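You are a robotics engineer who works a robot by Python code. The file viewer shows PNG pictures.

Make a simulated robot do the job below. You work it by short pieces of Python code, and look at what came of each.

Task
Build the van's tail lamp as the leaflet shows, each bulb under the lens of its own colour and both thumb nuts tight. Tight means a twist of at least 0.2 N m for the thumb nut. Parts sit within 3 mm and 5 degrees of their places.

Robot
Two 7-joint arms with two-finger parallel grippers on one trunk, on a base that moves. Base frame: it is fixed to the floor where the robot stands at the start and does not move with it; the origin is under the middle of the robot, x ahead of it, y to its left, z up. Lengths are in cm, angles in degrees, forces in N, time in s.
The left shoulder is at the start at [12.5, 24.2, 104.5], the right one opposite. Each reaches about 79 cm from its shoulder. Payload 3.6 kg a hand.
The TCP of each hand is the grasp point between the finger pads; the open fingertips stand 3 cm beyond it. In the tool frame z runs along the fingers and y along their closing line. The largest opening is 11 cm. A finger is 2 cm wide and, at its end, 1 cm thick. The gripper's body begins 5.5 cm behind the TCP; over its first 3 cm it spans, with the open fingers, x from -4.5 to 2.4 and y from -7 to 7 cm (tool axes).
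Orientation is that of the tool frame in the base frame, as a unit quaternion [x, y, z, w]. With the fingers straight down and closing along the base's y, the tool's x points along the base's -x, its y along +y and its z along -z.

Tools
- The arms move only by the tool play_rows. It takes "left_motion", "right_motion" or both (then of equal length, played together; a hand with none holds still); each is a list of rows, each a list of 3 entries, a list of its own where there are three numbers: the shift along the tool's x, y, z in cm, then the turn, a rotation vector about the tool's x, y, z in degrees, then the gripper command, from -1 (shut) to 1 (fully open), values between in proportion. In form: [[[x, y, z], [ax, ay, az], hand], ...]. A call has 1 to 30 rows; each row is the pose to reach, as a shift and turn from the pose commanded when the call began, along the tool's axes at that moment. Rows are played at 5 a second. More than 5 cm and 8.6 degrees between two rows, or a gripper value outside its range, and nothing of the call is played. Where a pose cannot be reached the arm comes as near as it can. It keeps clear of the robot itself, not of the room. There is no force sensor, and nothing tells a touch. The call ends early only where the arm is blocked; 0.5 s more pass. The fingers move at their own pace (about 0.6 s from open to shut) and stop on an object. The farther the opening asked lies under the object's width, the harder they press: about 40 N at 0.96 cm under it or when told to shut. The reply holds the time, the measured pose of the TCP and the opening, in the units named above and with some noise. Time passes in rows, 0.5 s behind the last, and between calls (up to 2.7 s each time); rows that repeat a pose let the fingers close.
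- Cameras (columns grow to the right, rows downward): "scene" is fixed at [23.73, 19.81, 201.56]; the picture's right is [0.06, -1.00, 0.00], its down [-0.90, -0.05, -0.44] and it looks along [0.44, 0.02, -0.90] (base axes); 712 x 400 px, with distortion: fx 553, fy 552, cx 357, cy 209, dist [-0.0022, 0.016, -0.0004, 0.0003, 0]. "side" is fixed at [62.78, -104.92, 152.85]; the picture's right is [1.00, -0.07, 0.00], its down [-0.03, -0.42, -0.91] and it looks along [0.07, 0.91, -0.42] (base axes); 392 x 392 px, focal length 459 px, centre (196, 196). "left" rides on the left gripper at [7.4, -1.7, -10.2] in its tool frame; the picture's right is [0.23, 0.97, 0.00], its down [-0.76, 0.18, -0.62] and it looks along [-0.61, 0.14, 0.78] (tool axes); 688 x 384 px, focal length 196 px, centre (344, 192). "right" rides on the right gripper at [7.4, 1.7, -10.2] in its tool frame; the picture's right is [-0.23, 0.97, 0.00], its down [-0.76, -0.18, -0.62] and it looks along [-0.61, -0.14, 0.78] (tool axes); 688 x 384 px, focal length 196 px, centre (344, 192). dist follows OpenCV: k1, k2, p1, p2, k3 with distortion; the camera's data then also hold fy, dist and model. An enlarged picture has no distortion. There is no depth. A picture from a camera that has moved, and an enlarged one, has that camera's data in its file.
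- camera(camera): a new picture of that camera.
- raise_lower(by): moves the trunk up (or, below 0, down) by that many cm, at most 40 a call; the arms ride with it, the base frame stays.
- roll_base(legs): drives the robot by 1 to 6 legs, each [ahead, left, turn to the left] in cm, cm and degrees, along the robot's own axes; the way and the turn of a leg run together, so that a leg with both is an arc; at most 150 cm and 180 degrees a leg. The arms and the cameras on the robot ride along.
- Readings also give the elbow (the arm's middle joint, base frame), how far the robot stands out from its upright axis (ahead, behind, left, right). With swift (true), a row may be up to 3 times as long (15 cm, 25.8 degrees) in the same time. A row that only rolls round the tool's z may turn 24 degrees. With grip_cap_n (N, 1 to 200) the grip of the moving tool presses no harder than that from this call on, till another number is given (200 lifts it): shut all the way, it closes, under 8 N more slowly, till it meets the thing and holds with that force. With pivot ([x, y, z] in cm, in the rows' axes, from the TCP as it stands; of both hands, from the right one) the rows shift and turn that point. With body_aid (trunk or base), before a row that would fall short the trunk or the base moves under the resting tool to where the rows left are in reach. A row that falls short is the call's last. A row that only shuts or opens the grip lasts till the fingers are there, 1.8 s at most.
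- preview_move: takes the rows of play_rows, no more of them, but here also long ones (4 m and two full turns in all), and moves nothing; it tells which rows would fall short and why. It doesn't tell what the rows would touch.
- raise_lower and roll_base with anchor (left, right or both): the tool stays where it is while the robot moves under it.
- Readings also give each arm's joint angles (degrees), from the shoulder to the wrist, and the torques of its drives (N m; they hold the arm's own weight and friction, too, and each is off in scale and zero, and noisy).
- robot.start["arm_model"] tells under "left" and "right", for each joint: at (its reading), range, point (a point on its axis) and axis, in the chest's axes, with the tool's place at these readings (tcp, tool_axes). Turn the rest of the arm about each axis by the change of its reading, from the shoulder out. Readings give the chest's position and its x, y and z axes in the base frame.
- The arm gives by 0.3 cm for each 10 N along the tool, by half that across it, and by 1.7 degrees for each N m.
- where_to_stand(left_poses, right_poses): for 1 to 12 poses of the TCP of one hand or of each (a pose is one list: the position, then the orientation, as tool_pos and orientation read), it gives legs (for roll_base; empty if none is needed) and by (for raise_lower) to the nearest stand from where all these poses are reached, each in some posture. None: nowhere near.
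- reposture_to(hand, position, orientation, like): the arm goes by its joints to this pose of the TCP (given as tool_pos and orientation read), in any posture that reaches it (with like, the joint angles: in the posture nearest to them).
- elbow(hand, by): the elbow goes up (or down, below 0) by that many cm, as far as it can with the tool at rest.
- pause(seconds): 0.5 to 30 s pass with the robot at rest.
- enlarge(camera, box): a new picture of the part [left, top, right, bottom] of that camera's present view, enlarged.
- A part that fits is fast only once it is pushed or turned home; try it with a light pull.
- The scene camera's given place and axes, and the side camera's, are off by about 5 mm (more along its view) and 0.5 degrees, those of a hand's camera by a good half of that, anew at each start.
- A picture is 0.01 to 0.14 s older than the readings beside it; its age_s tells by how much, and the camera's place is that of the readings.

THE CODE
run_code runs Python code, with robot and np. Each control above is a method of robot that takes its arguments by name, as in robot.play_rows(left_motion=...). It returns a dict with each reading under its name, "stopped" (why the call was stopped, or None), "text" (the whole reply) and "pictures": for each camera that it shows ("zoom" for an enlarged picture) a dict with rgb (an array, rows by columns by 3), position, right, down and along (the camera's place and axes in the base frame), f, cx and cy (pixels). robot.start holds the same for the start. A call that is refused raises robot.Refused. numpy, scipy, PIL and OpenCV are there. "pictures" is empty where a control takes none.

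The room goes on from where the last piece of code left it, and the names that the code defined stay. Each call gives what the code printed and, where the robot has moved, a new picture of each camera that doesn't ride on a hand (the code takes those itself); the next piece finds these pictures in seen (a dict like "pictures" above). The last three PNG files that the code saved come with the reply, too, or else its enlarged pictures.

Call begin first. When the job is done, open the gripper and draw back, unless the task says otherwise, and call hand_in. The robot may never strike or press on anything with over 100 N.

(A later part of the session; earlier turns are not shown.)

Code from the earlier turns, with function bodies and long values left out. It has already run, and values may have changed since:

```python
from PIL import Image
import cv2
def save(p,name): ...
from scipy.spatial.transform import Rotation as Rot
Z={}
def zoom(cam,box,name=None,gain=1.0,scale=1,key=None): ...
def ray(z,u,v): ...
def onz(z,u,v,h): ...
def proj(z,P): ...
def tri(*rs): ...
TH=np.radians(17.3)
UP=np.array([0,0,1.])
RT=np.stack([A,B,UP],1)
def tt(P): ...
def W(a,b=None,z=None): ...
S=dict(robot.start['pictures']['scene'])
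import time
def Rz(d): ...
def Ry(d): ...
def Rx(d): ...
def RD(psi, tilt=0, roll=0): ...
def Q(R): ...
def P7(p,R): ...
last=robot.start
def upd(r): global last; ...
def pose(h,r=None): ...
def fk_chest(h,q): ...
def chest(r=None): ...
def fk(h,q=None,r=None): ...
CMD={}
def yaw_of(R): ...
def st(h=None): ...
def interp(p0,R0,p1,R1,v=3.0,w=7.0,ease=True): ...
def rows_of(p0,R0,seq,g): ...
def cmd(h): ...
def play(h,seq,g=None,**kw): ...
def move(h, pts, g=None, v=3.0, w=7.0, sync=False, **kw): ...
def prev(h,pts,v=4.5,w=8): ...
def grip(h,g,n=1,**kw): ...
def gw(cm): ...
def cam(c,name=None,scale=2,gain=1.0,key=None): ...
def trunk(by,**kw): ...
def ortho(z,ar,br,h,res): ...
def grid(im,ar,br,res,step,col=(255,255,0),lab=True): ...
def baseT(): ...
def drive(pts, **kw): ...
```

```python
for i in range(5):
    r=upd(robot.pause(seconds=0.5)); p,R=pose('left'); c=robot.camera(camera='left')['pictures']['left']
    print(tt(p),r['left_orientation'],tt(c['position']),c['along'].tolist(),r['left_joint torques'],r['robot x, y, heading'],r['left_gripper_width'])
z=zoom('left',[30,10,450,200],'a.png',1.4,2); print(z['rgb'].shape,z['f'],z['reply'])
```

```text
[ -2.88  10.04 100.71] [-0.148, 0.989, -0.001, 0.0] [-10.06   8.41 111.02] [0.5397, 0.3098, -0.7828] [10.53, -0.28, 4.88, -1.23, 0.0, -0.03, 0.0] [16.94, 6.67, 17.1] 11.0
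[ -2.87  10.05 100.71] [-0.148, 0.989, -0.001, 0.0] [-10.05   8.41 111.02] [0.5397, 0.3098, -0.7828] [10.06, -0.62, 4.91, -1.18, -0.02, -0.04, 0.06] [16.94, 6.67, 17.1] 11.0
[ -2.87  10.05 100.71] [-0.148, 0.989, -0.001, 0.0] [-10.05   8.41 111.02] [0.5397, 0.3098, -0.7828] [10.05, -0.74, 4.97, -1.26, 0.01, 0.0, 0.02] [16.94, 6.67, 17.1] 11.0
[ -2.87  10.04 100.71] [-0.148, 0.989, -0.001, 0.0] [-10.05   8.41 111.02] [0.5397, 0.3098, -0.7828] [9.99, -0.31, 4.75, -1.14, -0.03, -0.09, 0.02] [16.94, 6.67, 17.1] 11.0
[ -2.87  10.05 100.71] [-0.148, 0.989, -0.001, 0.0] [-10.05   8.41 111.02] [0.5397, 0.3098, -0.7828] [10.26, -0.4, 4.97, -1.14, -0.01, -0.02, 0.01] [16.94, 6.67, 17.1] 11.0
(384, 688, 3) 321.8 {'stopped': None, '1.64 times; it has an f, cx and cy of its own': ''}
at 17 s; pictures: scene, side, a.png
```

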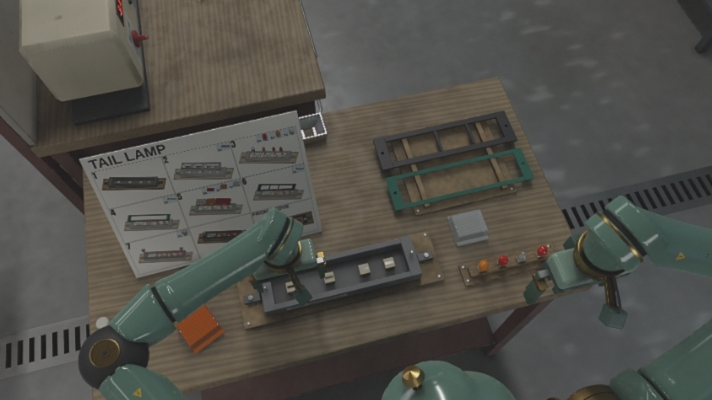

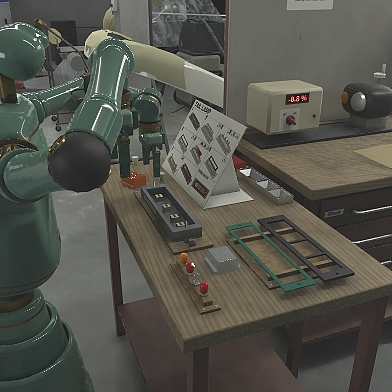

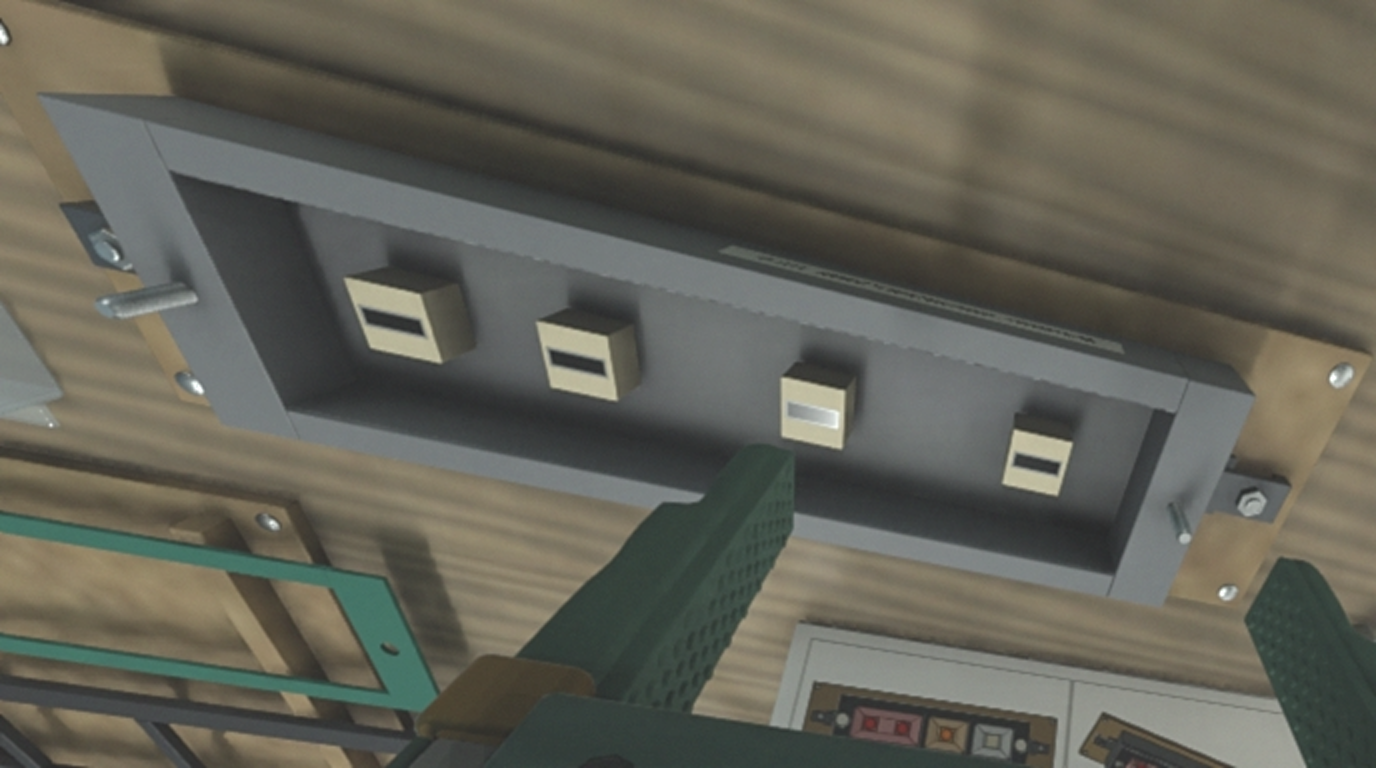

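```python
def settle(h,pt,R=None,tol=0.04,n=3):
    # free-air fine positioning against the measured pose
    R=cmd(h)[1] if R is None else R
    for i in range(n):
        p,Rm=pose(h); e=W(pt)-p; er=Rot.from_matrix(R@Rm.T).as_rotvec(degrees=True)
        if np.linalg.norm(e)<tol and np.linalg.norm(er)<0.25: break
        CMD[h]=(p,Rm); play(h,interp(p,Rm,W(pt),R)+[(W(pt),R)])
    CMD[h]=(W(pt),R)
def go(h,pt,R=None,g=None,via=[],v=3.0,w=7.0,fine=True):
    p,R0=cmd(h); R=R0 if R is None else R; seq=[]
    for q,Rn in list(via)+[(pt,R)]:
        p1=p if q is None else W(q); R1=R0 if Rn is None else Rn
        seq+=interp(p,R0,p1,R1,v,w); p,R0=p1,R1
    ok=play(h,seq+[seq[-1]],g)
    if ok and fine: settle(h,pt,R)
    return ok
def zat(c,Pt,half,name=None,gain=1.3,scale=2,key=None,full=None):
    # enlarge about a table-frame point; half = half width in px of the plain picture
    f=full or (cam(c,key='_f',scale=1)); f=dict(f); f['scale']=1
    H_,W_=f['rgb'].shape[:2]; u,v=proj(f,W(Pt)); hh=half*H_/W_
    u=np.clip(u,half,W_-half); v=np.clip(v,hh,H_-hh)
    z=zoom(c,[u-half,v-hh,u+half,v+hh],name,gain,scale,key=key or name or '_z')
    if c in('left','right'): z['tcp']=pose(c); z['w']=last[c+'_gripper_width']
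    return z
SB=[10.67,2.4,-5.4,-11.0]
CAL=[]
def calviews(h):
    upd(robot.pause(seconds=0.5)); f=cam(h,key='_f',scale=1); vs=[]
    for b in SB:
        u,v=proj(f,W(0,b,88.35))
        if 20<u<668 and 15<v<230: vs.append(zat(h,(0,b,88.35),60,full=f,scale=1))
    CAL.append((h,vs)); return vs
th=[]
for pt,psi in [((-1,2,100),0),((-2,-3,106),0),((0,4,100),45),((0,7,101),90),((-2,-2,100),90)]:
    ok=go('left',pt,RD(psi)); st('left')
    if not ok: break
    vs=calviews('left'); th.append(np.hstack([cv2.resize(v['im'],(344,192)) for v in vs]+[np.zeros((192,344,3),np.uint8)]*(4-len(vs))))
Image.fromarray(np.vstack(th)).save('a.png')
```

```text
left T [ -0.94   1.98 100.  ] yaw 0.3 z [ 0.    0.01 -1.  ] w 11.0 q [107.2, 22.7, -96.5, 95.0, -116.0, 104.4, -140.6] elb [-12.71  28.49 120.68]
left T [ -1.96  -2.92 106.08] yaw -0.3 z [-0. -0. -1.] w 11.0 q [113.4, 14.8, -93.7, 89.4, -111.6, 109.6, -141.1] elb [-12.69  24.08 124.23]
left T [-0.05  3.92 99.96] yaw 45.1 z [ 0. -0. -1.] w 11.0 q [103.9, 25.8, -92.5, 94.6, -120.4, 108.2, -100.5] elb [-13.1   30.07 119.13]
left T [ -0.09   7.04 101.04] yaw 90.1 z [-0.  0. -1.] w 11.0 q [102.0, 30.6, -87.5, 97.2, -125.4, 114.8, -60.7] elb [-14.02  32.27 118.18]
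left T [ -1.99  -1.97 100.  ] yaw 90.2 z [-0.  0. -1.] w 11.0 q [100.5, 16.8, -87.3, 92.9, -126.4, 114.1, -51.0] elb [-11.7   25.17 117.4 ]
at 36 s; pictures: scene, side, a.png
```

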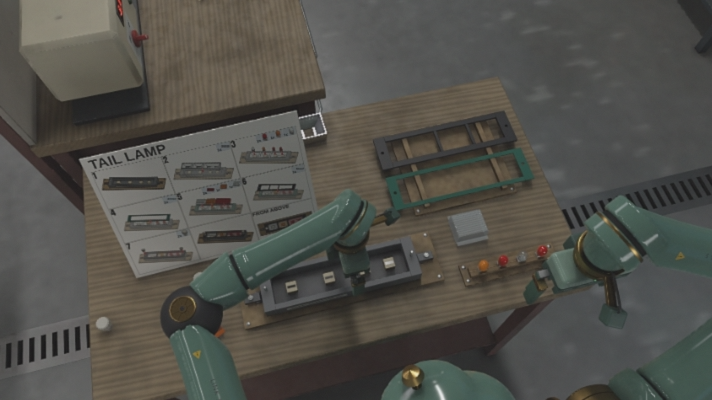

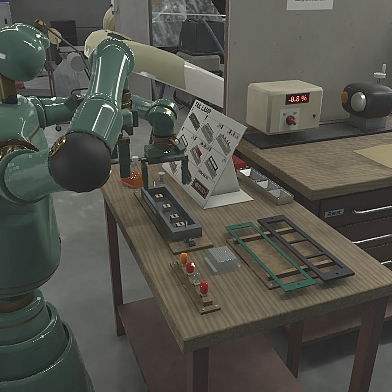

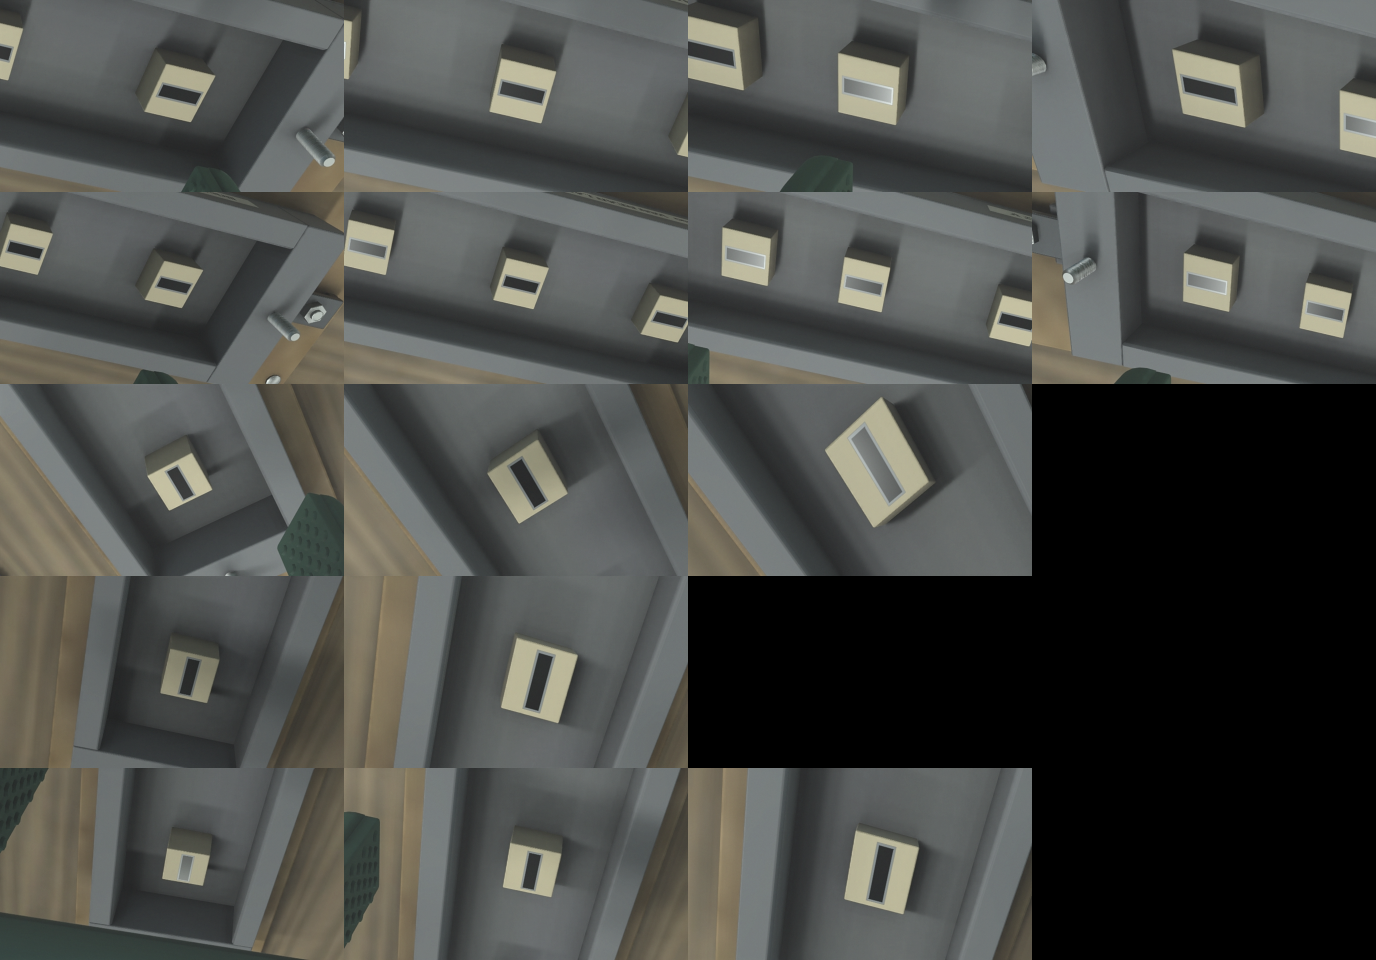

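```python
th=[]
for pt,psi in [((-2,-1,101),135),((-1,0,100),180),((-2,-4,100),225),((-1,-7,100),270),((0,2,99),270)]:
    ok=go('left',pt,RD(psi)); st('left')
    if not ok: break
    vs=calviews('left'); th.append(np.hstack([cv2.resize(v['im'],(344,192)) for v in vs]+[np.zeros((192,344,3),np.uint8)]*(4-len(vs))))
Image.fromarray(np.vstack(th)).save('a.png')
```

```text
left T [ -1.91  -0.99 100.92] yaw 134.9 z [ 0. -0. -1.] w 11.0 q [97.6, 18.3, -81.2, 94.3, -133.1, 121.7, -11.0] elb [-11.8   26.08 116.11]
left T [ -0.81  -0.02 100.04] yaw 179.9 z [-0.01  0.01 -1.  ] w 11.0 q [92.9, 18.5, -77.1, 92.3, -140.5, 126.7, 28.1] elb [-12.13  26.38 113.8 ]
left T [-2.09 -4.08 99.98] yaw -134.9 z [ 0.  0. -1.] w 11.0 q [93.1, 12.3, -77.3, 90.1, -141.0, 126.3, 77.2] elb [-11.27  22.72 113.91]
left T [-1.03 -7.05 99.99] yaw -89.9 z [ 0.    0.01 -1.  ] w 11.0 q [94.3, 6.6, -78.5, 82.6, -140.5, 124.9, 121.6] elb [-10.9   19.5  114.61]
left T [-0.02  2.06 98.84] yaw -89.6 z [-0. -0. -1.] w 11.0 q [92.5, 21.8, -78.4, 92.7, -138.7, 123.2, 117.7] elb [-12.24  27.84 113.65]
at 56 s; pictures: scene, side, a.png
```

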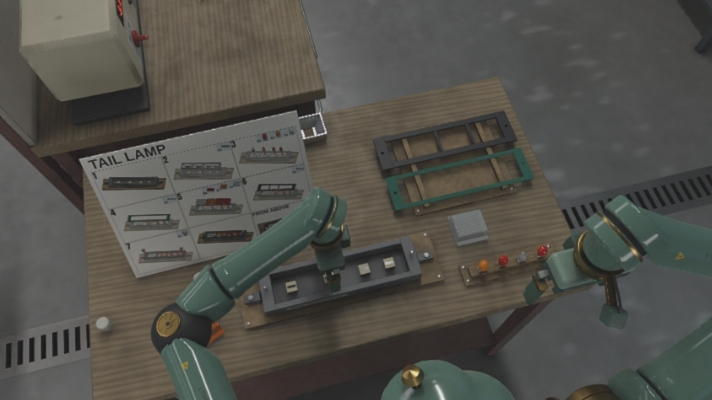

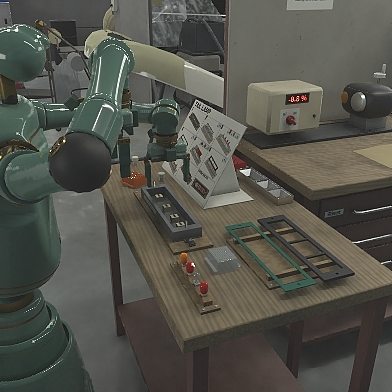

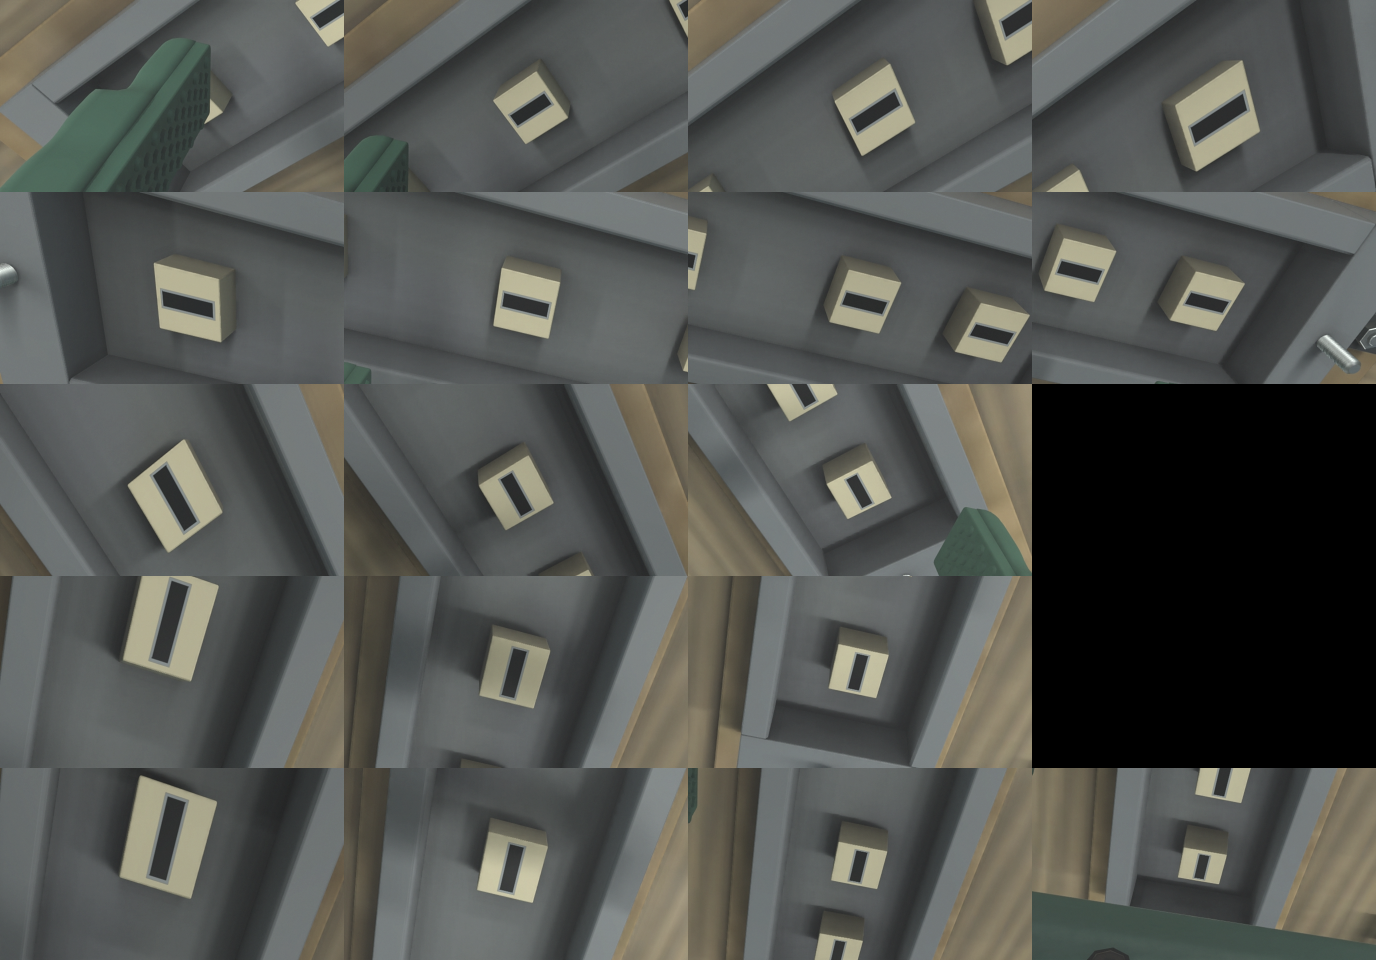

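```python
from scipy.optimize import least_squares
from scipy import ndimage as ndi
def slot(z,b,h=88.35,a=0):
    res=0.02; ar=(a-2,a+2); br=(b-2,b+2); im=ortho(z,ar,br,h,res).astype(float)
    im=cv2.GaussianBlur(im,(0,0),1)
    y=((im[...,0]+im[...,1])/2-im[...,2])/(im.mean(2)+10)
    m=y>0.09
    holes=ndi.binary_fill_holes(m)&~m
    L,n=ndi.label(holes)
    if n==0: return None
    ar_=ndi.sum(holes,L,range(1,n+1)); k=np.argmax(ar_)+1
    if not 0.6<ar_[k-1]*res*res<1.6: return None
    yy,xx=np.nonzero(L==k); P=W(ar[1]-yy.mean()*res,br[1]-xx.mean()*res,h)
    zz=dict(z);zz['scale']=1
    return proj(zz,P),ar_[k-1]*res*res,(np.ptp(yy)*res,np.ptp(xx)*res)
def camM(z): return np.stack([z['right'],z['down'],z['along']],1)
def corr(z,d):
    z=dict(z); M=camM(z); M2=M@Rot.from_rotvec(d[3:6],degrees=True).as_matrix()
    z['position']=np.array(z['position'])+M@d[:3]; z['right'],z['down'],z['along']=M2.T
    if len(d)>6: 
        # focal length error scales about the optical axis
        z['f']=z['f']*(1+d[6]/100)
    return z
obs=[]
for vi,(h,vs) in enumerate(CAL):
    for z in vs:
        c=tt(onz(z,344,192,88.35)); i=int(np.argmin([abs(c[1]-b) for b in SB]))
        s=slot(z,SB[i])
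        if s is None: print('miss',vi,i); continue
        obs.append((vi,i,z,s[0]))
print(len(obs),s)
def resid(x,nf=0):
    d=x[:7] if nf else x[:6]; P=x[7:19].reshape(4,3); out=[]
    for vi,i,z,uv in obs:
        zc=corr(z,d); o,dd=ray(zc,*uv); q=W(P[i])-o; e=np.cross(dd,np.cross(q,dd)); out+=list(e@RT)
    return np.r_[out,x[6]*1e-3]
x0=np.r_[np.zeros(7),np.array([[0,b,88.35] for b in SB]).ravel()]
for nf in (0,1):
    s=least_squares(resid,x0,args=(nf,)); print(np.round(s.x[:7],3)); print(np.round(s.x[7:].reshape(4,3),3)); e=s.fun[:-1].reshape(-1,3); print('rms',np.sqrt((e**2).sum(1).mean()))
    if nf==0: s0=s
e=s0.fun[:-1].reshape(-1,3)
for vi in range(len(CAL)): print(vi,np.round(e[[o[0]==vi for o in obs]].mean(0),3))
```

```text
miss 5 0
33 (array([338.88, 197.86]), np.float64(1.2228), (np.float64(0.64), np.float64(1.84)))
[-0.39  5.25 -6.83  0.06  0.35  0.1   0.  ]
[[ -0.34  10.47  97.09]
 [ -0.38   2.3   97.04]
 [ -0.39  -5.48  97.  ]
 [ -0.42 -11.13  96.92]]
rms 0.09074989008428545
[-0.38  5.29 -6.82  0.01  0.33  0.1  -0.48]
[[ -0.34  10.47  97.2 ]
 [ -0.38   2.3   97.14]
 [ -0.39  -5.48  97.1 ]
 [ -0.42 -11.13  97.03]]
rms 0.09051011638003201
0 [0.01 0.04 0.  ]
1 [-0.01  0.05  0.01]
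2 [-0.16 -0.08 -0.04]
3 [ 0.14 -0.03 -0.02]
4 [ 0.03 -0.02 -0.01]
5 [ 0.03  0.02 -0.  ]
6 [-0.05  0.07  0.01]
7 [-0.02  0.03 -0.01]
8 [ 0.06 -0.1   0.03]
9 [ 0.03 -0.03  0.01]
at 56 s; pictures: none, as the robot has not moved
```

```python
th=[]
for pt,R in [((0,4,100),RD(270,-25)),((0,-4,100),RD(270,0,20)),((-2,-4,100),RD(270,0,-20)),((-1,-2,100),RD(225,20)),((0,2,100),RD(180,-15)),((-1,0,100),RD(135,-20)),((-1,4,100),RD(90,-20)),((-1,4,100),RD(90,20))]:
    r=prev('left',[(pt,R)])
    if 'every row' not in r['text']: continue
    ok=go('left',pt,R); st('left')
    if not ok: break
    vs=calviews('left'); th.append(np.hstack([cv2.resize(v['im'],(172,96)) for v in vs]+[np.zeros((96,172,3),np.uint8)]*(4-len(vs))))
Image.fromarray(np.vstack(th)).save('a.png')
obs=[]
for vi,(h,vs) in enumerate(CAL):
    for z in vs:
        c=tt(onz(z,344,192,88.35)); i=int(np.argmin([abs(c[1]-b) for b in SB]))
        s=slot(z,SB[i])
        if s is None: print('miss',vi,i); continue
        obs.append((vi,i,z,s[0]))
s0=least_squares(resid,x0,args=(0,)); print(np.round(s0.x[:7],3)); print(np.round(s0.x[7:].reshape(4,3),3)); e=s0.fun[:-1].reshape(-1,3); print('rms',np.sqrt((e**2).sum(1).mean()))
for vi in range(len(CAL)): print(vi,np.round(e[[o[0]==vi for o in obs]],2).tolist())
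```

```text
every row is in reach
left T [  0.     3.98 100.01] yaw -89.8 z [ 0.    0.42 -0.91] w 11.0 q [107.6, 11.5, -100.0, 85.0, -139.4, 135.1, 111.7] elb [-11.2   22.11 120.55]
every row is in reach
left T [ -0.03  -4.06 100.09] yaw -90.0 z [-0.35 -0.   -0.94] w 11.0 q [97.8, 5.4, -84.5, 63.8, -123.8, 131.2, 103.6] elb [-11.07  19.06 116.08]
every row is in reach
left T [ -2.03  -3.94 100.02] yaw -89.8 z [ 0.35  0.01 -0.94] w 11.0 q [98.0, 15.7, -86.4, 105.5, -148.7, 114.7, 141.0] elb [-11.66  24.34 116.36]
every row is in reach
left T [-1.03 -1.74 99.89] yaw -135.4 z [-0.24 -0.24 -0.94] w 11.0 q [94.7, 20.1, -81.0, 83.4, -111.8, 110.0, 73.2] elb [-12.18  27.05 114.83]
every row is in reach
left T [ 0.19  2.   99.98] yaw 180.0 z [ 0.26  0.   -0.97] w 11.0 q [106.4, 25.3, -95.3, 104.6, -130.3, 100.9, 49.3] elb [-13.11  29.54 120.24]
every row is in reach
left T [-0.87  0.03 99.99] yaw 135.2 z [ 0.24 -0.24 -0.94] w 11.0 q [104.3, 30.4, -93.6, 109.1, -122.3, 84.6, 11.8] elb [-13.87  32.46 119.26]
every row is in reach
left T [-0.97  3.95 99.98] yaw 90.1 z [-0.   -0.34 -0.94] w 11.0 q [104.3, 36.8, -94.0, 101.8, -101.5, 83.5, -50.4] elb [-15.84  35.23 118.98]
every row is in reach
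left T [ -1.16   3.93 100.03] yaw 90.0 z [ 0.    0.34 -0.94] w 11.0 q [119.5, 11.7, -114.3, 90.3, -111.1, 109.6, -53.1] elb [-12.38  22.47 126.36]
miss 5 0
miss 14 0
miss 14 3
[-0.49 -0.46  0.12 -0.26  0.65 -0.07  0.  ]
[[ -0.41  10.52  88.17]
 [ -0.41   2.34  88.13]
 [ -0.39  -5.43  88.13]
 [ -0.37 -11.05  88.08]]
rms 0.09169993952668674
0 [[-0.01, 0.01, 0.0], [-0.01, 0.04, 0.0], [0.02, 0.02, 0.0], [0.01, -0.01, 0.01]]
1 [[-0.01, 0.08, 0.04], [-0.01, 0.12, 0.03], [0.02, 0.11, 0.01], [0.02, 0.05, -0.0]]
2 [[-0.2, -0.02, -0.05], [-0.21, -0.0, -0.03], [-0.21, -0.03, -0.03]]
3 [[0.07, 0.0, -0.01], [0.07, -0.01, -0.01]]
4 [[0.04, -0.01, -0.01], [0.03, -0.01, -0.01], [0.02, -0.01, -0.0]]
5 [[-0.01, 0.07, 0.03], [-0.02, 0.06, 0.0], [-0.0, 0.03, -0.01]]
6 [[-0.1, 0.1, 0.07], [-0.08, 0.05, 0.03], [-0.06, 0.05, 0.0], [-0.05, 0.07, -0.03]]
7 [[-0.04, 0.06, 0.0], [-0.04, 0.03, -0.01], [-0.04, 0.05, -0.02]]
8 [[0.1, -0.1, 0.0], [0.09, -0.12, 0.04], [0.08, -0.11, 0.07]]
9 [[0.07, -0.0, 0.01], [0.04, -0.02, 0.01], [0.02, -0.02, 0.02], [0.0, -0.01, 0.01]]
10 [[0.07, -0.07, -0.01], [0.06, -0.07, 0.02]]
11 [[-0.03, -0.01, 0.0], [-0.04, -0.02, 0.01], [-0.04, -0.02, 0.02]]
12 [[-0.02, -0.03, -0.01], [-0.04, -0.06, 0.01], [-0.05, -0.05, 0.02]]
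13 [[0.03, 0.03, -0.02], [0.02, 0.04, -0.03], [0.02, 0.07, -0.08]]
14 [[0.02, 0.04, -0.01], [0.04, 0.05, -0.03]]
15 [[0.0, -0.0, -0.0], [0.02, -0.04, -0.01], [0.04, -0.05, 0.0], [0.06, -0.05, 0.01]]
16 [[0.07, -0.07, -0.04], [0.1, -0.06, -0.01], [0.13, -0.05, 0.0]]
17 [[-0.02, -0.01, -0.01], [-0.05, -0.04, -0.01]]
at 87 s; pictures: scene, side, a.png
```

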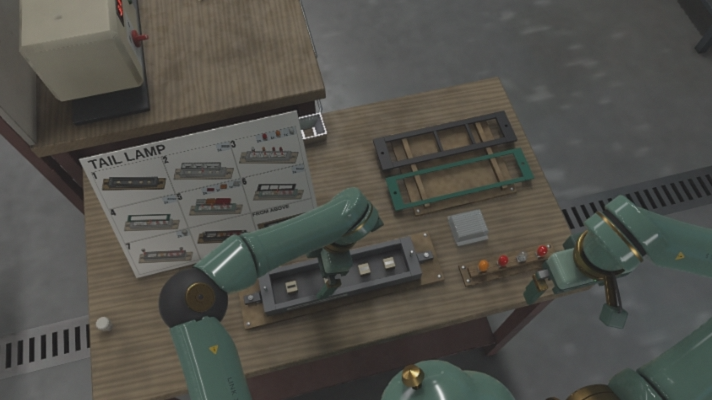

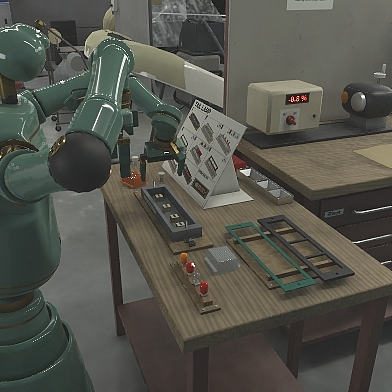

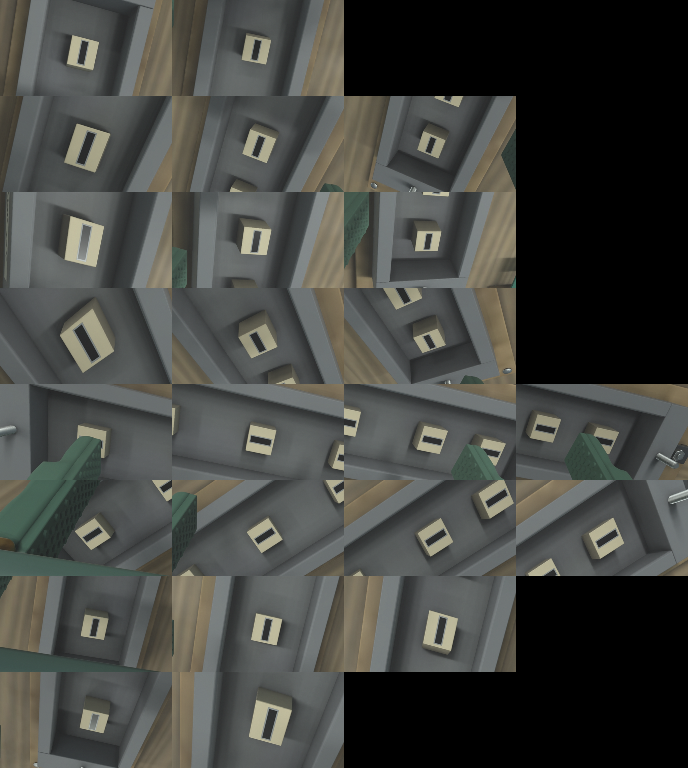

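```python
DL={'left':s0.x[:6].copy()}
Ps=s0.x[7:].reshape(4,3)
O=W(-0.395,-0.07,0); TH=TH+np.radians(0.1)
A=np.array([np.cos(TH),np.sin(TH),0]);B=np.array([-np.sin(TH),np.cos(TH),0]);RT=np.stack([A,B,UP],1)
obs_=obs
s0=least_squares(resid,x0,args=(0,)); print(np.round(s0.x[7:].reshape(4,3),3))
SB=s0.x[7:].reshape(4,3)[:,1].tolist(); ZS=88.13
_zoom0=zoom; _cam0=cam
def zoom(c,box,name=None,gain=1.0,scale=1,key=None):
    z=_zoom0(c,box,name,gain,scale,key)
    if c in DL: z=corr(z,DL[c])
    if c in('left','right'): z['tcp']=pose(c); z['cmd']=cmd(c); z['w']=last[c+'_gripper_width']
    Z[key or name]=z; return z
def cam(c,name=None,scale=2,gain=1.0,key=None):
    z=_cam0(c,name,scale,gain,key)
    if c in DL: z=corr(z,DL[c])
    if c in('left','right'): z['tcp']=pose(c); z['cmd']=cmd(c); z['w']=last[c+'_gripper_width']
    Z[key or name]=z; return z
go('left',(2,0,102),RD(0),via=[((0,2,102),RD(90))]); st('left')
upd(robot.pause(seconds=0.5))
z=zoom('left',[180,0,560,212],'a.png',1.4,2,key='h1')
ar=(-7,7);br=(-19,19)
im=grid(np.clip(ortho(z,ar,br,89.25,0.027)*1.5,0,255).astype(np.uint8),ar,br,0.027,1); Image.fromarray(im).save('b.png')
```

```text
[[ -0.    10.59  88.17]
 [ -0.01   2.41  88.13]
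 [ -0.    -5.36  88.13]
 [  0.   -10.98  88.08]]
left T [  1.97  -0.13 101.84] yaw -0.0 z [-0.  0. -1.] w 11.0 q [117.5, 15.6, -107.8, 85.3, -99.8, 95.0, -143.0] elb [-12.3   24.72 125.4 ]
at 93 s; pictures: scene, side, a.png, b.png
```

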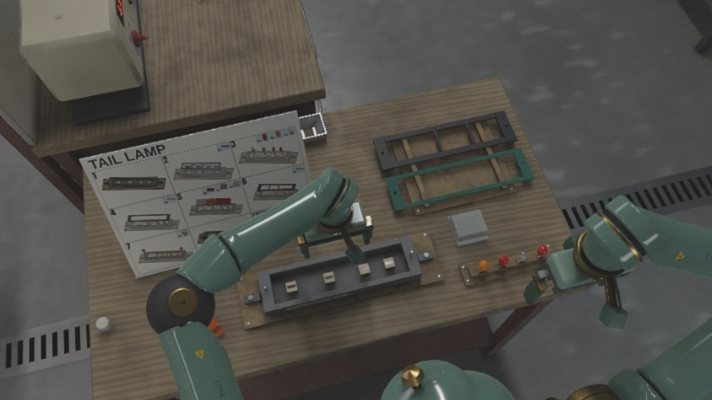

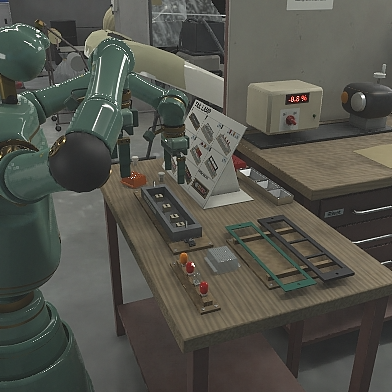

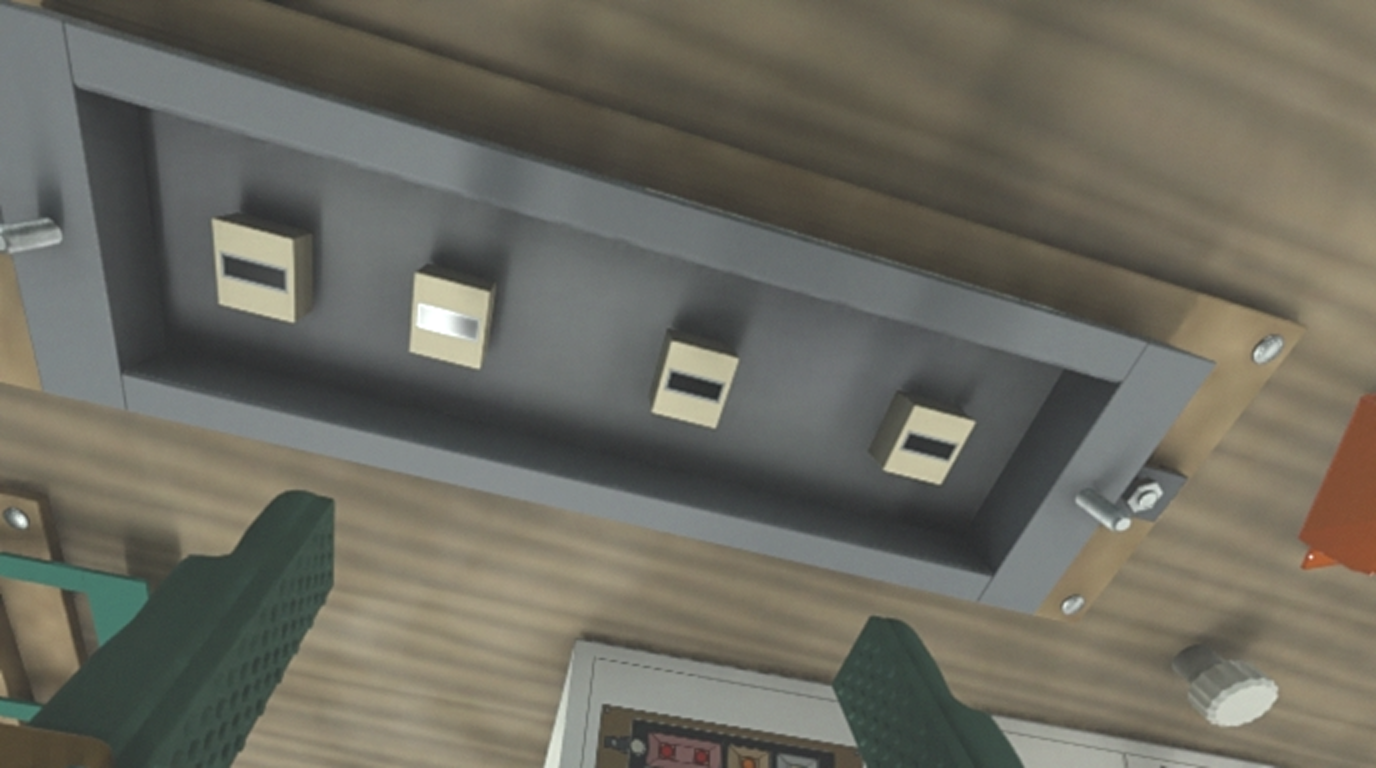

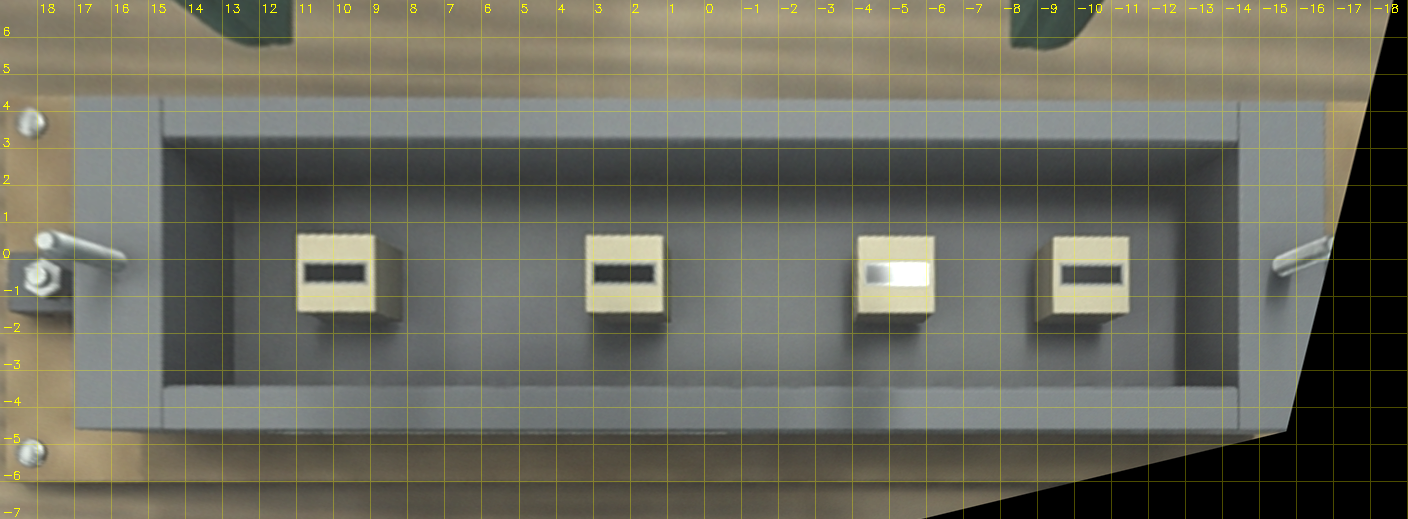

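```python
def unscaled(z):
    zz=dict(z); zz['scale']=1; return zz
def fmask(z):
    # green robot parts
    im=cv2.GaussianBlur(np.asarray(z['rgb']).astype(np.float32),(0,0),1.5)
    m=(im[...,1]-im[...,0])>0.22*im[...,1]+1
    return ndi.binary_dilation(m,iterations=4)
def edgepts(z,segs,srch,step=6,usemask=True,thr=2.0):
    z=unscaled(z); im=cv2.GaussianBlur(np.asarray(z['rgb']).astype(np.float32),(0,0),0.9); H_,W_=im.shape[:2]
    M=fmask(z) if usemask else np.zeros((H_,W_),bool); out=[]; ts=np.arange(-srch,srch+.01,.25)
    for k,(P0,P1) in enumerate(segs):
        P0,P1=W(P0),W(P1)
        if min((P0-z['position'])@z['along'],(P1-z['position'])@z['along'])<2: continue
        a,b=proj(z,P0),proj(z,P1); L=np.linalg.norm(b-a)
        if L<5: continue
        n=np.array([-(b-a)[1],(b-a)[0]])/L; N=int(np.clip(L/step,3,60))
        for s in np.linspace(.12,.88,N) if L<120 else np.linspace(.04,.96,N):
            c=proj(z,P0+(P1-P0)*s); pts=c+ts[:,None]*n
            if pts.min()<2 or pts[:,0].max()>W_-3 or pts[:,1].max()>H_-3: continue
            if M[pts[:,1].astype(int),pts[:,0].astype(int)].any(): continue
            pr=0
            for dt in(-1.5,0,1.5):
                q=(pts+dt*(b-a)/L).astype(np.float32); pr=pr+cv2.remap(im,q[None,:,0],q[None,:,1],cv2.INTER_LINEAR)[0]/3
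            g=np.linalg.norm(pr[4:]-pr[:-4],axis=1); tt_=ts[2:-2]; i=np.argmax(g*(1-0.3*(tt_/srch)**2))
            if g[i]<thr or i==0 or i==len(g)-1: continue
            lo,hi=max(0,i-4),min(len(g),i+5); ww=np.clip(g[lo:hi]-g[i]*.6,0,None); out.append((k,c+n*(ww@tt_[lo:hi])/ww.sum()))
    return out
def edgeres(z,segs,pts):
    if not pts: return np.zeros(0)
    z=unscaled(z); ks=np.array([k for k,_ in pts]); uv=np.array([p for _,p in pts]); S_=np.array(segs,float)
    a=proj(z,W(S_[ks,0]));b=proj(z,W(S_[ks,1])); d=b-a; d/=np.linalg.norm(d,axis=1)[:,None]
    return (uv-a)[:,0]*d[:,1]-(uv-a)[:,1]*d[:,0]
def efit(model,x0,srchs=(8,4,2.5),prior=None,usemask=True,thr=2.0):
    # model(x)-> list of (view,segs)
    x=np.array(x0,float); x00=x.copy()
    for sr in srchs:
        P=[edgepts(z,sg,sr,usemask=usemask,thr=thr) for z,sg in model(x)]
        def f(x):
            r=np.concatenate([edgeres(z,sg,p) for (z,sg),p in zip(model(x),P)])
            return r if prior is None else np.r_[r,(x-x00)/np.array(prior)]
        s=least_squares(f,x,loss='soft_l1' if sr>3 else 'cauchy',f_scale=0.5,x_scale=0.1); x=s.x
    return x,float(np.median(np.abs(s.fun))),sum(map(len,P))
def rect(a0,b0,ha,hb,z,yaw=0):
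    c=[np.array([a0,b0,z])+Rz(yaw)@np.array([sa*ha,sb*hb,0]) for sa,sb in[(-1,-1),(1,-1),(1,1),(-1,1)]]
    return [(c[i],c[(i+1)%4]) for i in range(4)]
def moved(z,d,c=None):
    # move the camera by a table-frame shift d[:3] and a turn d[3:] about c
    z=dict(z); c=W(0,0,88.5) if c is None else c; R=Rot.from_rotvec(RT@d[3:6],degrees=True).as_matrix()
    z['position']=c+R@(z['position']-c)+RT@d[:3]
    for k in('right','down','along'): z[k]=R@z[k]
    return z
def draw(z,segs,name=None,col=(255,255,0),im=None):
    im=(z['im'] if im is None else im).copy()
    for P0,P1 in segs:
        if min((W(P0)-z['position'])@z['along'],(W(P1)-z['position'])@z['along'])<1: continue
        a,b=proj(z,W(P0)),proj(z,W(P1)); cv2.line(im,tuple(int(v) for v in np.round(a*16)),tuple(int(v) for v in np.round(b*16)),col,1,cv2.LINE_AA,4)
    if name: Image.fromarray(im).save(name)
    return im
def hsegs(p):
    oa,ob,ia,ib,zt,sh,b1,b2,b3,b4=p
    s=rect(0,0,oa,ob,zt)+rect(0,0,ia,ib,zt)
    for b in(b1,b2,b3,b4): s+=rect(0,b,sh,sh,ZS)
    return s
EX=[]
CMD['left']=(W(2,0,102),RD(0))
for pt,psi in [((2,0,102),0),((0,3,103),0),((1,-3,100),0),((-1,0,105),20),((2,0,102),0),((0,4,101),50),((0,6,101),90),((0,4,97),90),((0,6,101),90),((-1,0,102),135),((-1,0,102),180),((0,6,101),90),((2,0,102),0)]:
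    go('left',pt,RD(psi),fine=False); upd(robot.pause(seconds=0.5))
    EX.append(zat('left',(0,0,88.5),200,scale=1,key='_e'))
hp0=[4.45,16.93,3.33,14.55,89.25,1.1]+SB
def model(x): return [(moved(z,x[10+6*i:16+6*i]),hsegs(x[:10])) for i,z in enumerate(EX)]
t=time.time()
x,m,n=efit(model,np.r_[hp0,np.zeros(6*len(EX))],prior=[1]*10+[.15,.15,.15,.3,.3,.3]*len(EX)); print(np.round(x[:10],3),m,n,time.time()-t)
HP=x[:10].copy()
def truetcp(z,d):
    p,R=z['tcp']; c=W(0,0,88.5); Rd=Rot.from_rotvec(RT@d[3:6],degrees=True).as_matrix()
    return c+Rd@(p-c)+RT@d[:3],Rd@R
for i,z in enumerate(EX):
    p,R=truetcp(z,x[10+6*i:16+6*i])
    print(i,'vis-rep',(p-z['tcp'][0])@RT,Rot.from_matrix(R@z['tcp'][1].T).as_rotvec(degrees=True)@RT,'vis-cmd',(p-z['cmd'][0])@RT,Rot.from_matrix(R@z['cmd'][1].T).as_rotvec(degrees=True)@RT)
ims=[draw(z,sg) for z,sg in model(x)]
Image.fromarray(np.vstack([np.hstack(ims[0:2]),np.hstack(ims[5:7]),np.hstack(ims[9:11])])).save('a.png')
```

```text
[  4.46  16.86   3.34  14.52  89.34   1.09  10.53   2.37  -5.37 -10.94] 0.17890611127107947 4398 39.21269774436951
0 vis-rep [0.1  0.11 0.09] [-0.53  0.01  0.04] vis-cmd [ 0.07 -0.02 -0.07] [-0.63  0.14  0.01]
1 vis-rep [-0.06  0.02  0.1 ] [-0.56  0.13 -0.12] vis-cmd [-0.14  0.02  0.13] [-0.65  0.26 -0.14]
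2 vis-rep [-0.02  0.04 -0.06] [-0.52  0.14 -0.05] vis-cmd [-0.19 -0.12  0.15] [-0.62  0.27 -0.08]
3 vis-rep [-0.07 -0.01 -0.16] [-0.48  0.06 -0.06] vis-cmd [-0.3   0.03 -0.14] [-0.59 -0.17 -0.26]
4 vis-rep [-0.07  0.07 -0.05] [-0.49  0.08 -0.07] vis-cmd [-0.32  0.09 -0.24] [-0.3  -0.18 -0.22]
5 vis-rep [-0.26 -0.09 -0.  ] [-0.27 -1.16 -0.05] vis-cmd [-0.35 -0.18  0.04] [-0.27 -1.16 -0.29]
6 vis-rep [-0.42 -0.15 -0.02] [-0.17 -1.51 -0.09] vis-cmd [-0.41 -0.09  0.19] [-0.3  -1.32 -0.24]
7 vis-rep [-0.91  0.03  0.03] [-0.35 -4.95 -0.13] vis-cmd [-1.01 -0.08  0.08] [-0.4  -4.86 -0.54]
8 vis-rep [-0.31  0.06 -0.03] [-0.11 -1.28 -0.07] vis-cmd [-0.24 -0.04  0.08] [-0.25 -1.1  -0.32]
9 vis-rep [-0.19 -0.06 -0.04] [ 0.3  -0.64 -0.09] vis-cmd [-0.28 -0.22 -0.05] [ 0.45 -0.6  -0.25]
10 vis-rep [-0.03 -0.04 -0.01] [ 0.37 -0.12 -0.05] vis-cmd [-0.07 -0.14 -0.01] [ 0.33 -0.35 -0.07]
11 vis-rep [-0.35  0.03  0.01] [-0.07 -1.26 -0.06] vis-cmd [-0.44 -0.02  0.04] [-0.11 -1.   -0.21]
12 vis-rep [-0.01  0.11 -0.09] [-0.52  0.1  -0.04] vis-cmd [-0.12 -0.07  0.05] [-0.63  0.11 -0.2 ]
at 119 s; pictures: scene, side, a.png
```

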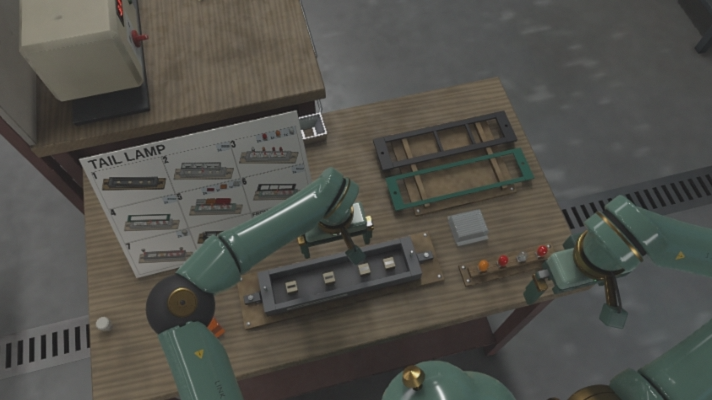

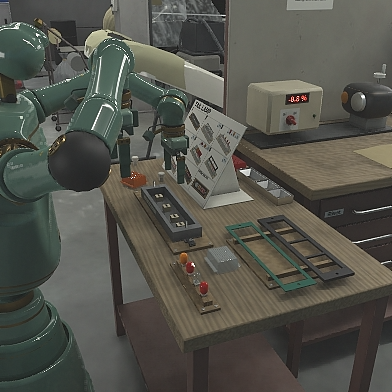

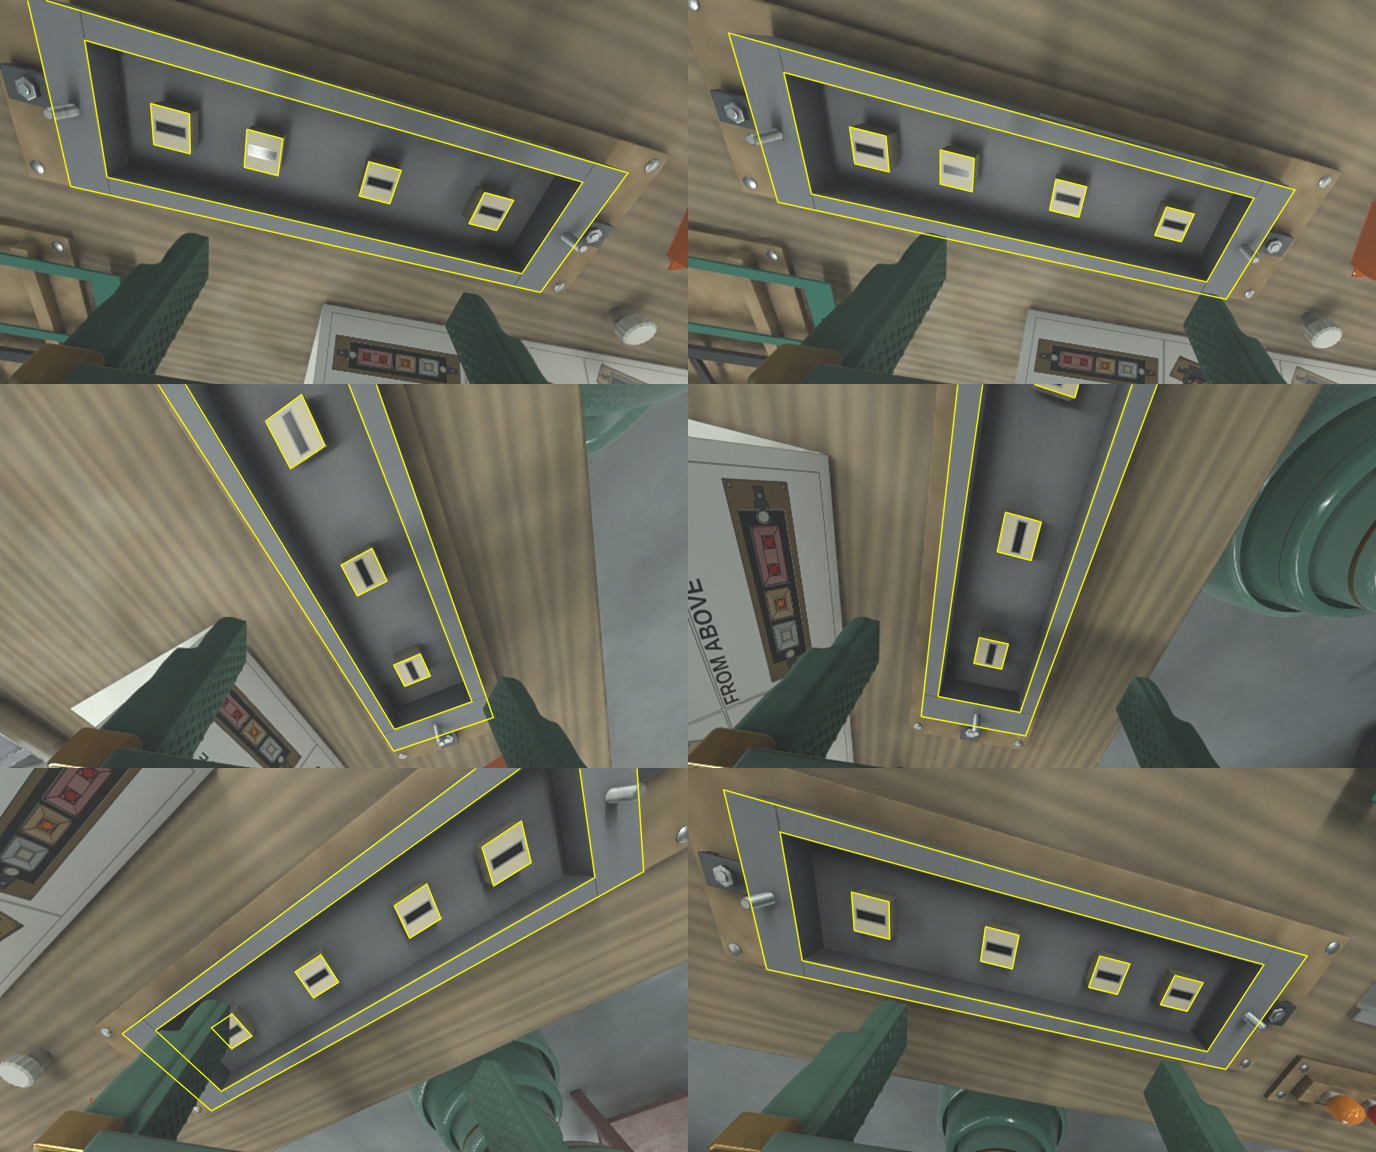

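```python
def uncorr(z,d):
    z=dict(z); M2=camM(z); M=M2@Rot.from_rotvec(d[3:6],degrees=True).as_matrix().T
    z['position']=np.array(z['position'])-M@d[:3]; z['right'],z['down'],z['along']=M.T; return z
groups=[[uncorr(z,DL['left'])] for z in EX]+[vs for h,vs in CAL]
def vmodel(g,xg,xv):
    c=g[0]['tcp'][0]
    return [moved(corr(z,xg[10:16]),xv,c) for z in g]
def joint(xg,XV,sr):
    P=[[edgepts(z,hsegs(xg[:10]),sr*(1 if len(g)==1 and gi<len(EX) else 2.5),step=10) for z in vmodel(g,xg,xv)] for gi,(g,xv) in enumerate(zip(groups,XV))]
    sv=np.array([.06]*3+[.1]*3)
    for it in range(3):
        n=16+6*len(groups); Hh=np.zeros((n,n)); gg=np.zeros(n)
        for gi,g in enumerate(groups):
            sig=1.5 if gi<len(EX) else 4
            def f(y): return np.concatenate([edgeres(z,hsegs(y[:10]),p) for z,p in zip(vmodel(g,y[:16],y[16:]),P[gi])])
            y=np.r_[xg,XV[gi]]; r=f(y); J=np.stack([(f(y+1e-3*e)-r)/1e-3 for e in np.eye(22)],1)
            w=1/(1+(r/(sig/3))**2)/sig**2; idx=np.r_[np.arange(16),16+6*gi+np.arange(6)]
            Hh[np.ix_(idx,idx)]+=J.T@(J*w[:,None]); gg[idx]+=J.T@(w*r)
            Hh[idx[16:],idx[16:]]+=1/sv**2; gg[idx[16:]]+=XV[gi]/sv**2
        Hh[np.arange(10,16),np.arange(10,16)]+=1/.3**2; gg[10:16]+=xg[10:16]/.3**2
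        d=-np.linalg.solve(Hh,gg); xg=xg+d[:16]; XV=XV+d[16:].reshape(-1,6)
    return xg,XV,np.sqrt(np.diag(np.linalg.inv(Hh)))[:16]
xg=np.r_[HP,DL['left']]; XV=np.zeros((len(groups),6))
for sr in (6,3,2):
    xg,XV,sd=joint(xg,XV,sr); print(np.round(xg,3))
print(np.round(sd,3)); print('mean',np.round(XV.mean(0),3),'std',np.round(XV.std(0),3))
```

```text
[  4.47  16.91   3.34  14.56  89.36   1.09  10.56   2.38  -5.38 -10.97  -0.29  -0.33   0.08   0.     0.25  -0.3 ]
[  4.47  16.92   3.35  14.56  89.35   1.09  10.57   2.38  -5.38 -10.97  -0.28  -0.33   0.08  -0.     0.23  -0.31]
[  4.47  16.92   3.35  14.57  89.35   1.09  10.57   2.38  -5.38 -10.98  -0.28  -0.33   0.07   0.01   0.22  -0.32]
[0.01 0.04 0.01 0.04 0.01 0.   0.03 0.01 0.01 0.03 0.02 0.03 0.06 0.05 0.04 0.03]
mean [-0.02 -0.03  0.   -0.03  0.01  0.  ] std [0.06 0.05 0.04 0.04 0.04 0.04]
at 119 s; pictures: none, as the robot has not moved
```

```python
DL['left']=xg[10:16].copy(); HP=xg[:10].copy(); SB=HP[6:10].tolist(); ZR=89.35
go('left',(-18,14,122),RD(0),via=[((0,2,112),None)],fine=False)
go('right',(-17,-13,120),RD(0),fine=False); st()
# fixed cameras: fit to the housing
for c,key,ms in(('scene','H',10),('side','Hs',14)):
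    z=Z[key]
    x,m,n=efit(lambda x:[(corr(z,x),hsegs(HP))],np.zeros(6),srchs=(ms,6,3,2),prior=[.5,.5,.8,.5,.5,.5]); print(c,np.round(x,3),m,n); DL[c]=x
    Z[key+'c']=corr(z,x)
Image.fromarray(np.hstack([cv2.resize(draw(Z['Hc'],hsegs(HP)),(1068,597)),cv2.resize(draw(Z['Hsc'],hsegs(HP)),(597,597))])).save('a.png')
```

```text
left T [-18.15  13.86 122.06] yaw -0.2 z [-0. -0. -1.] w 11.0 q [150.9, 48.4, -96.5, 121.4, -87.0, 123.5, -147.6] elb [-27.05  40.56 134.19]
right T [-16.82 -13.14 120.07] yaw 0.1 z [-0. -0. -1.] w 11.0 q [136.3, 28.2, -84.7, 114.3, -90.9, 118.5, -130.8] elb [-19.57 -41.59 134.25]
base T [-49.92  -4.14] hd -0.2 chest [-43.96  -4.78 116.97] travel [-28.3, 48.0] out [39.4, 32.0, 52.0, 42.4] t 124.4
scene [ 0.05 -0.69  1.18 -0.56  0.08  0.23] 0.22753379364635862 387
side [-0.01  0.04  0.2  -0.1  -0.17  0.07] 0.17825813804322155 252
at 124 s; pictures: scene, side, a.png
```

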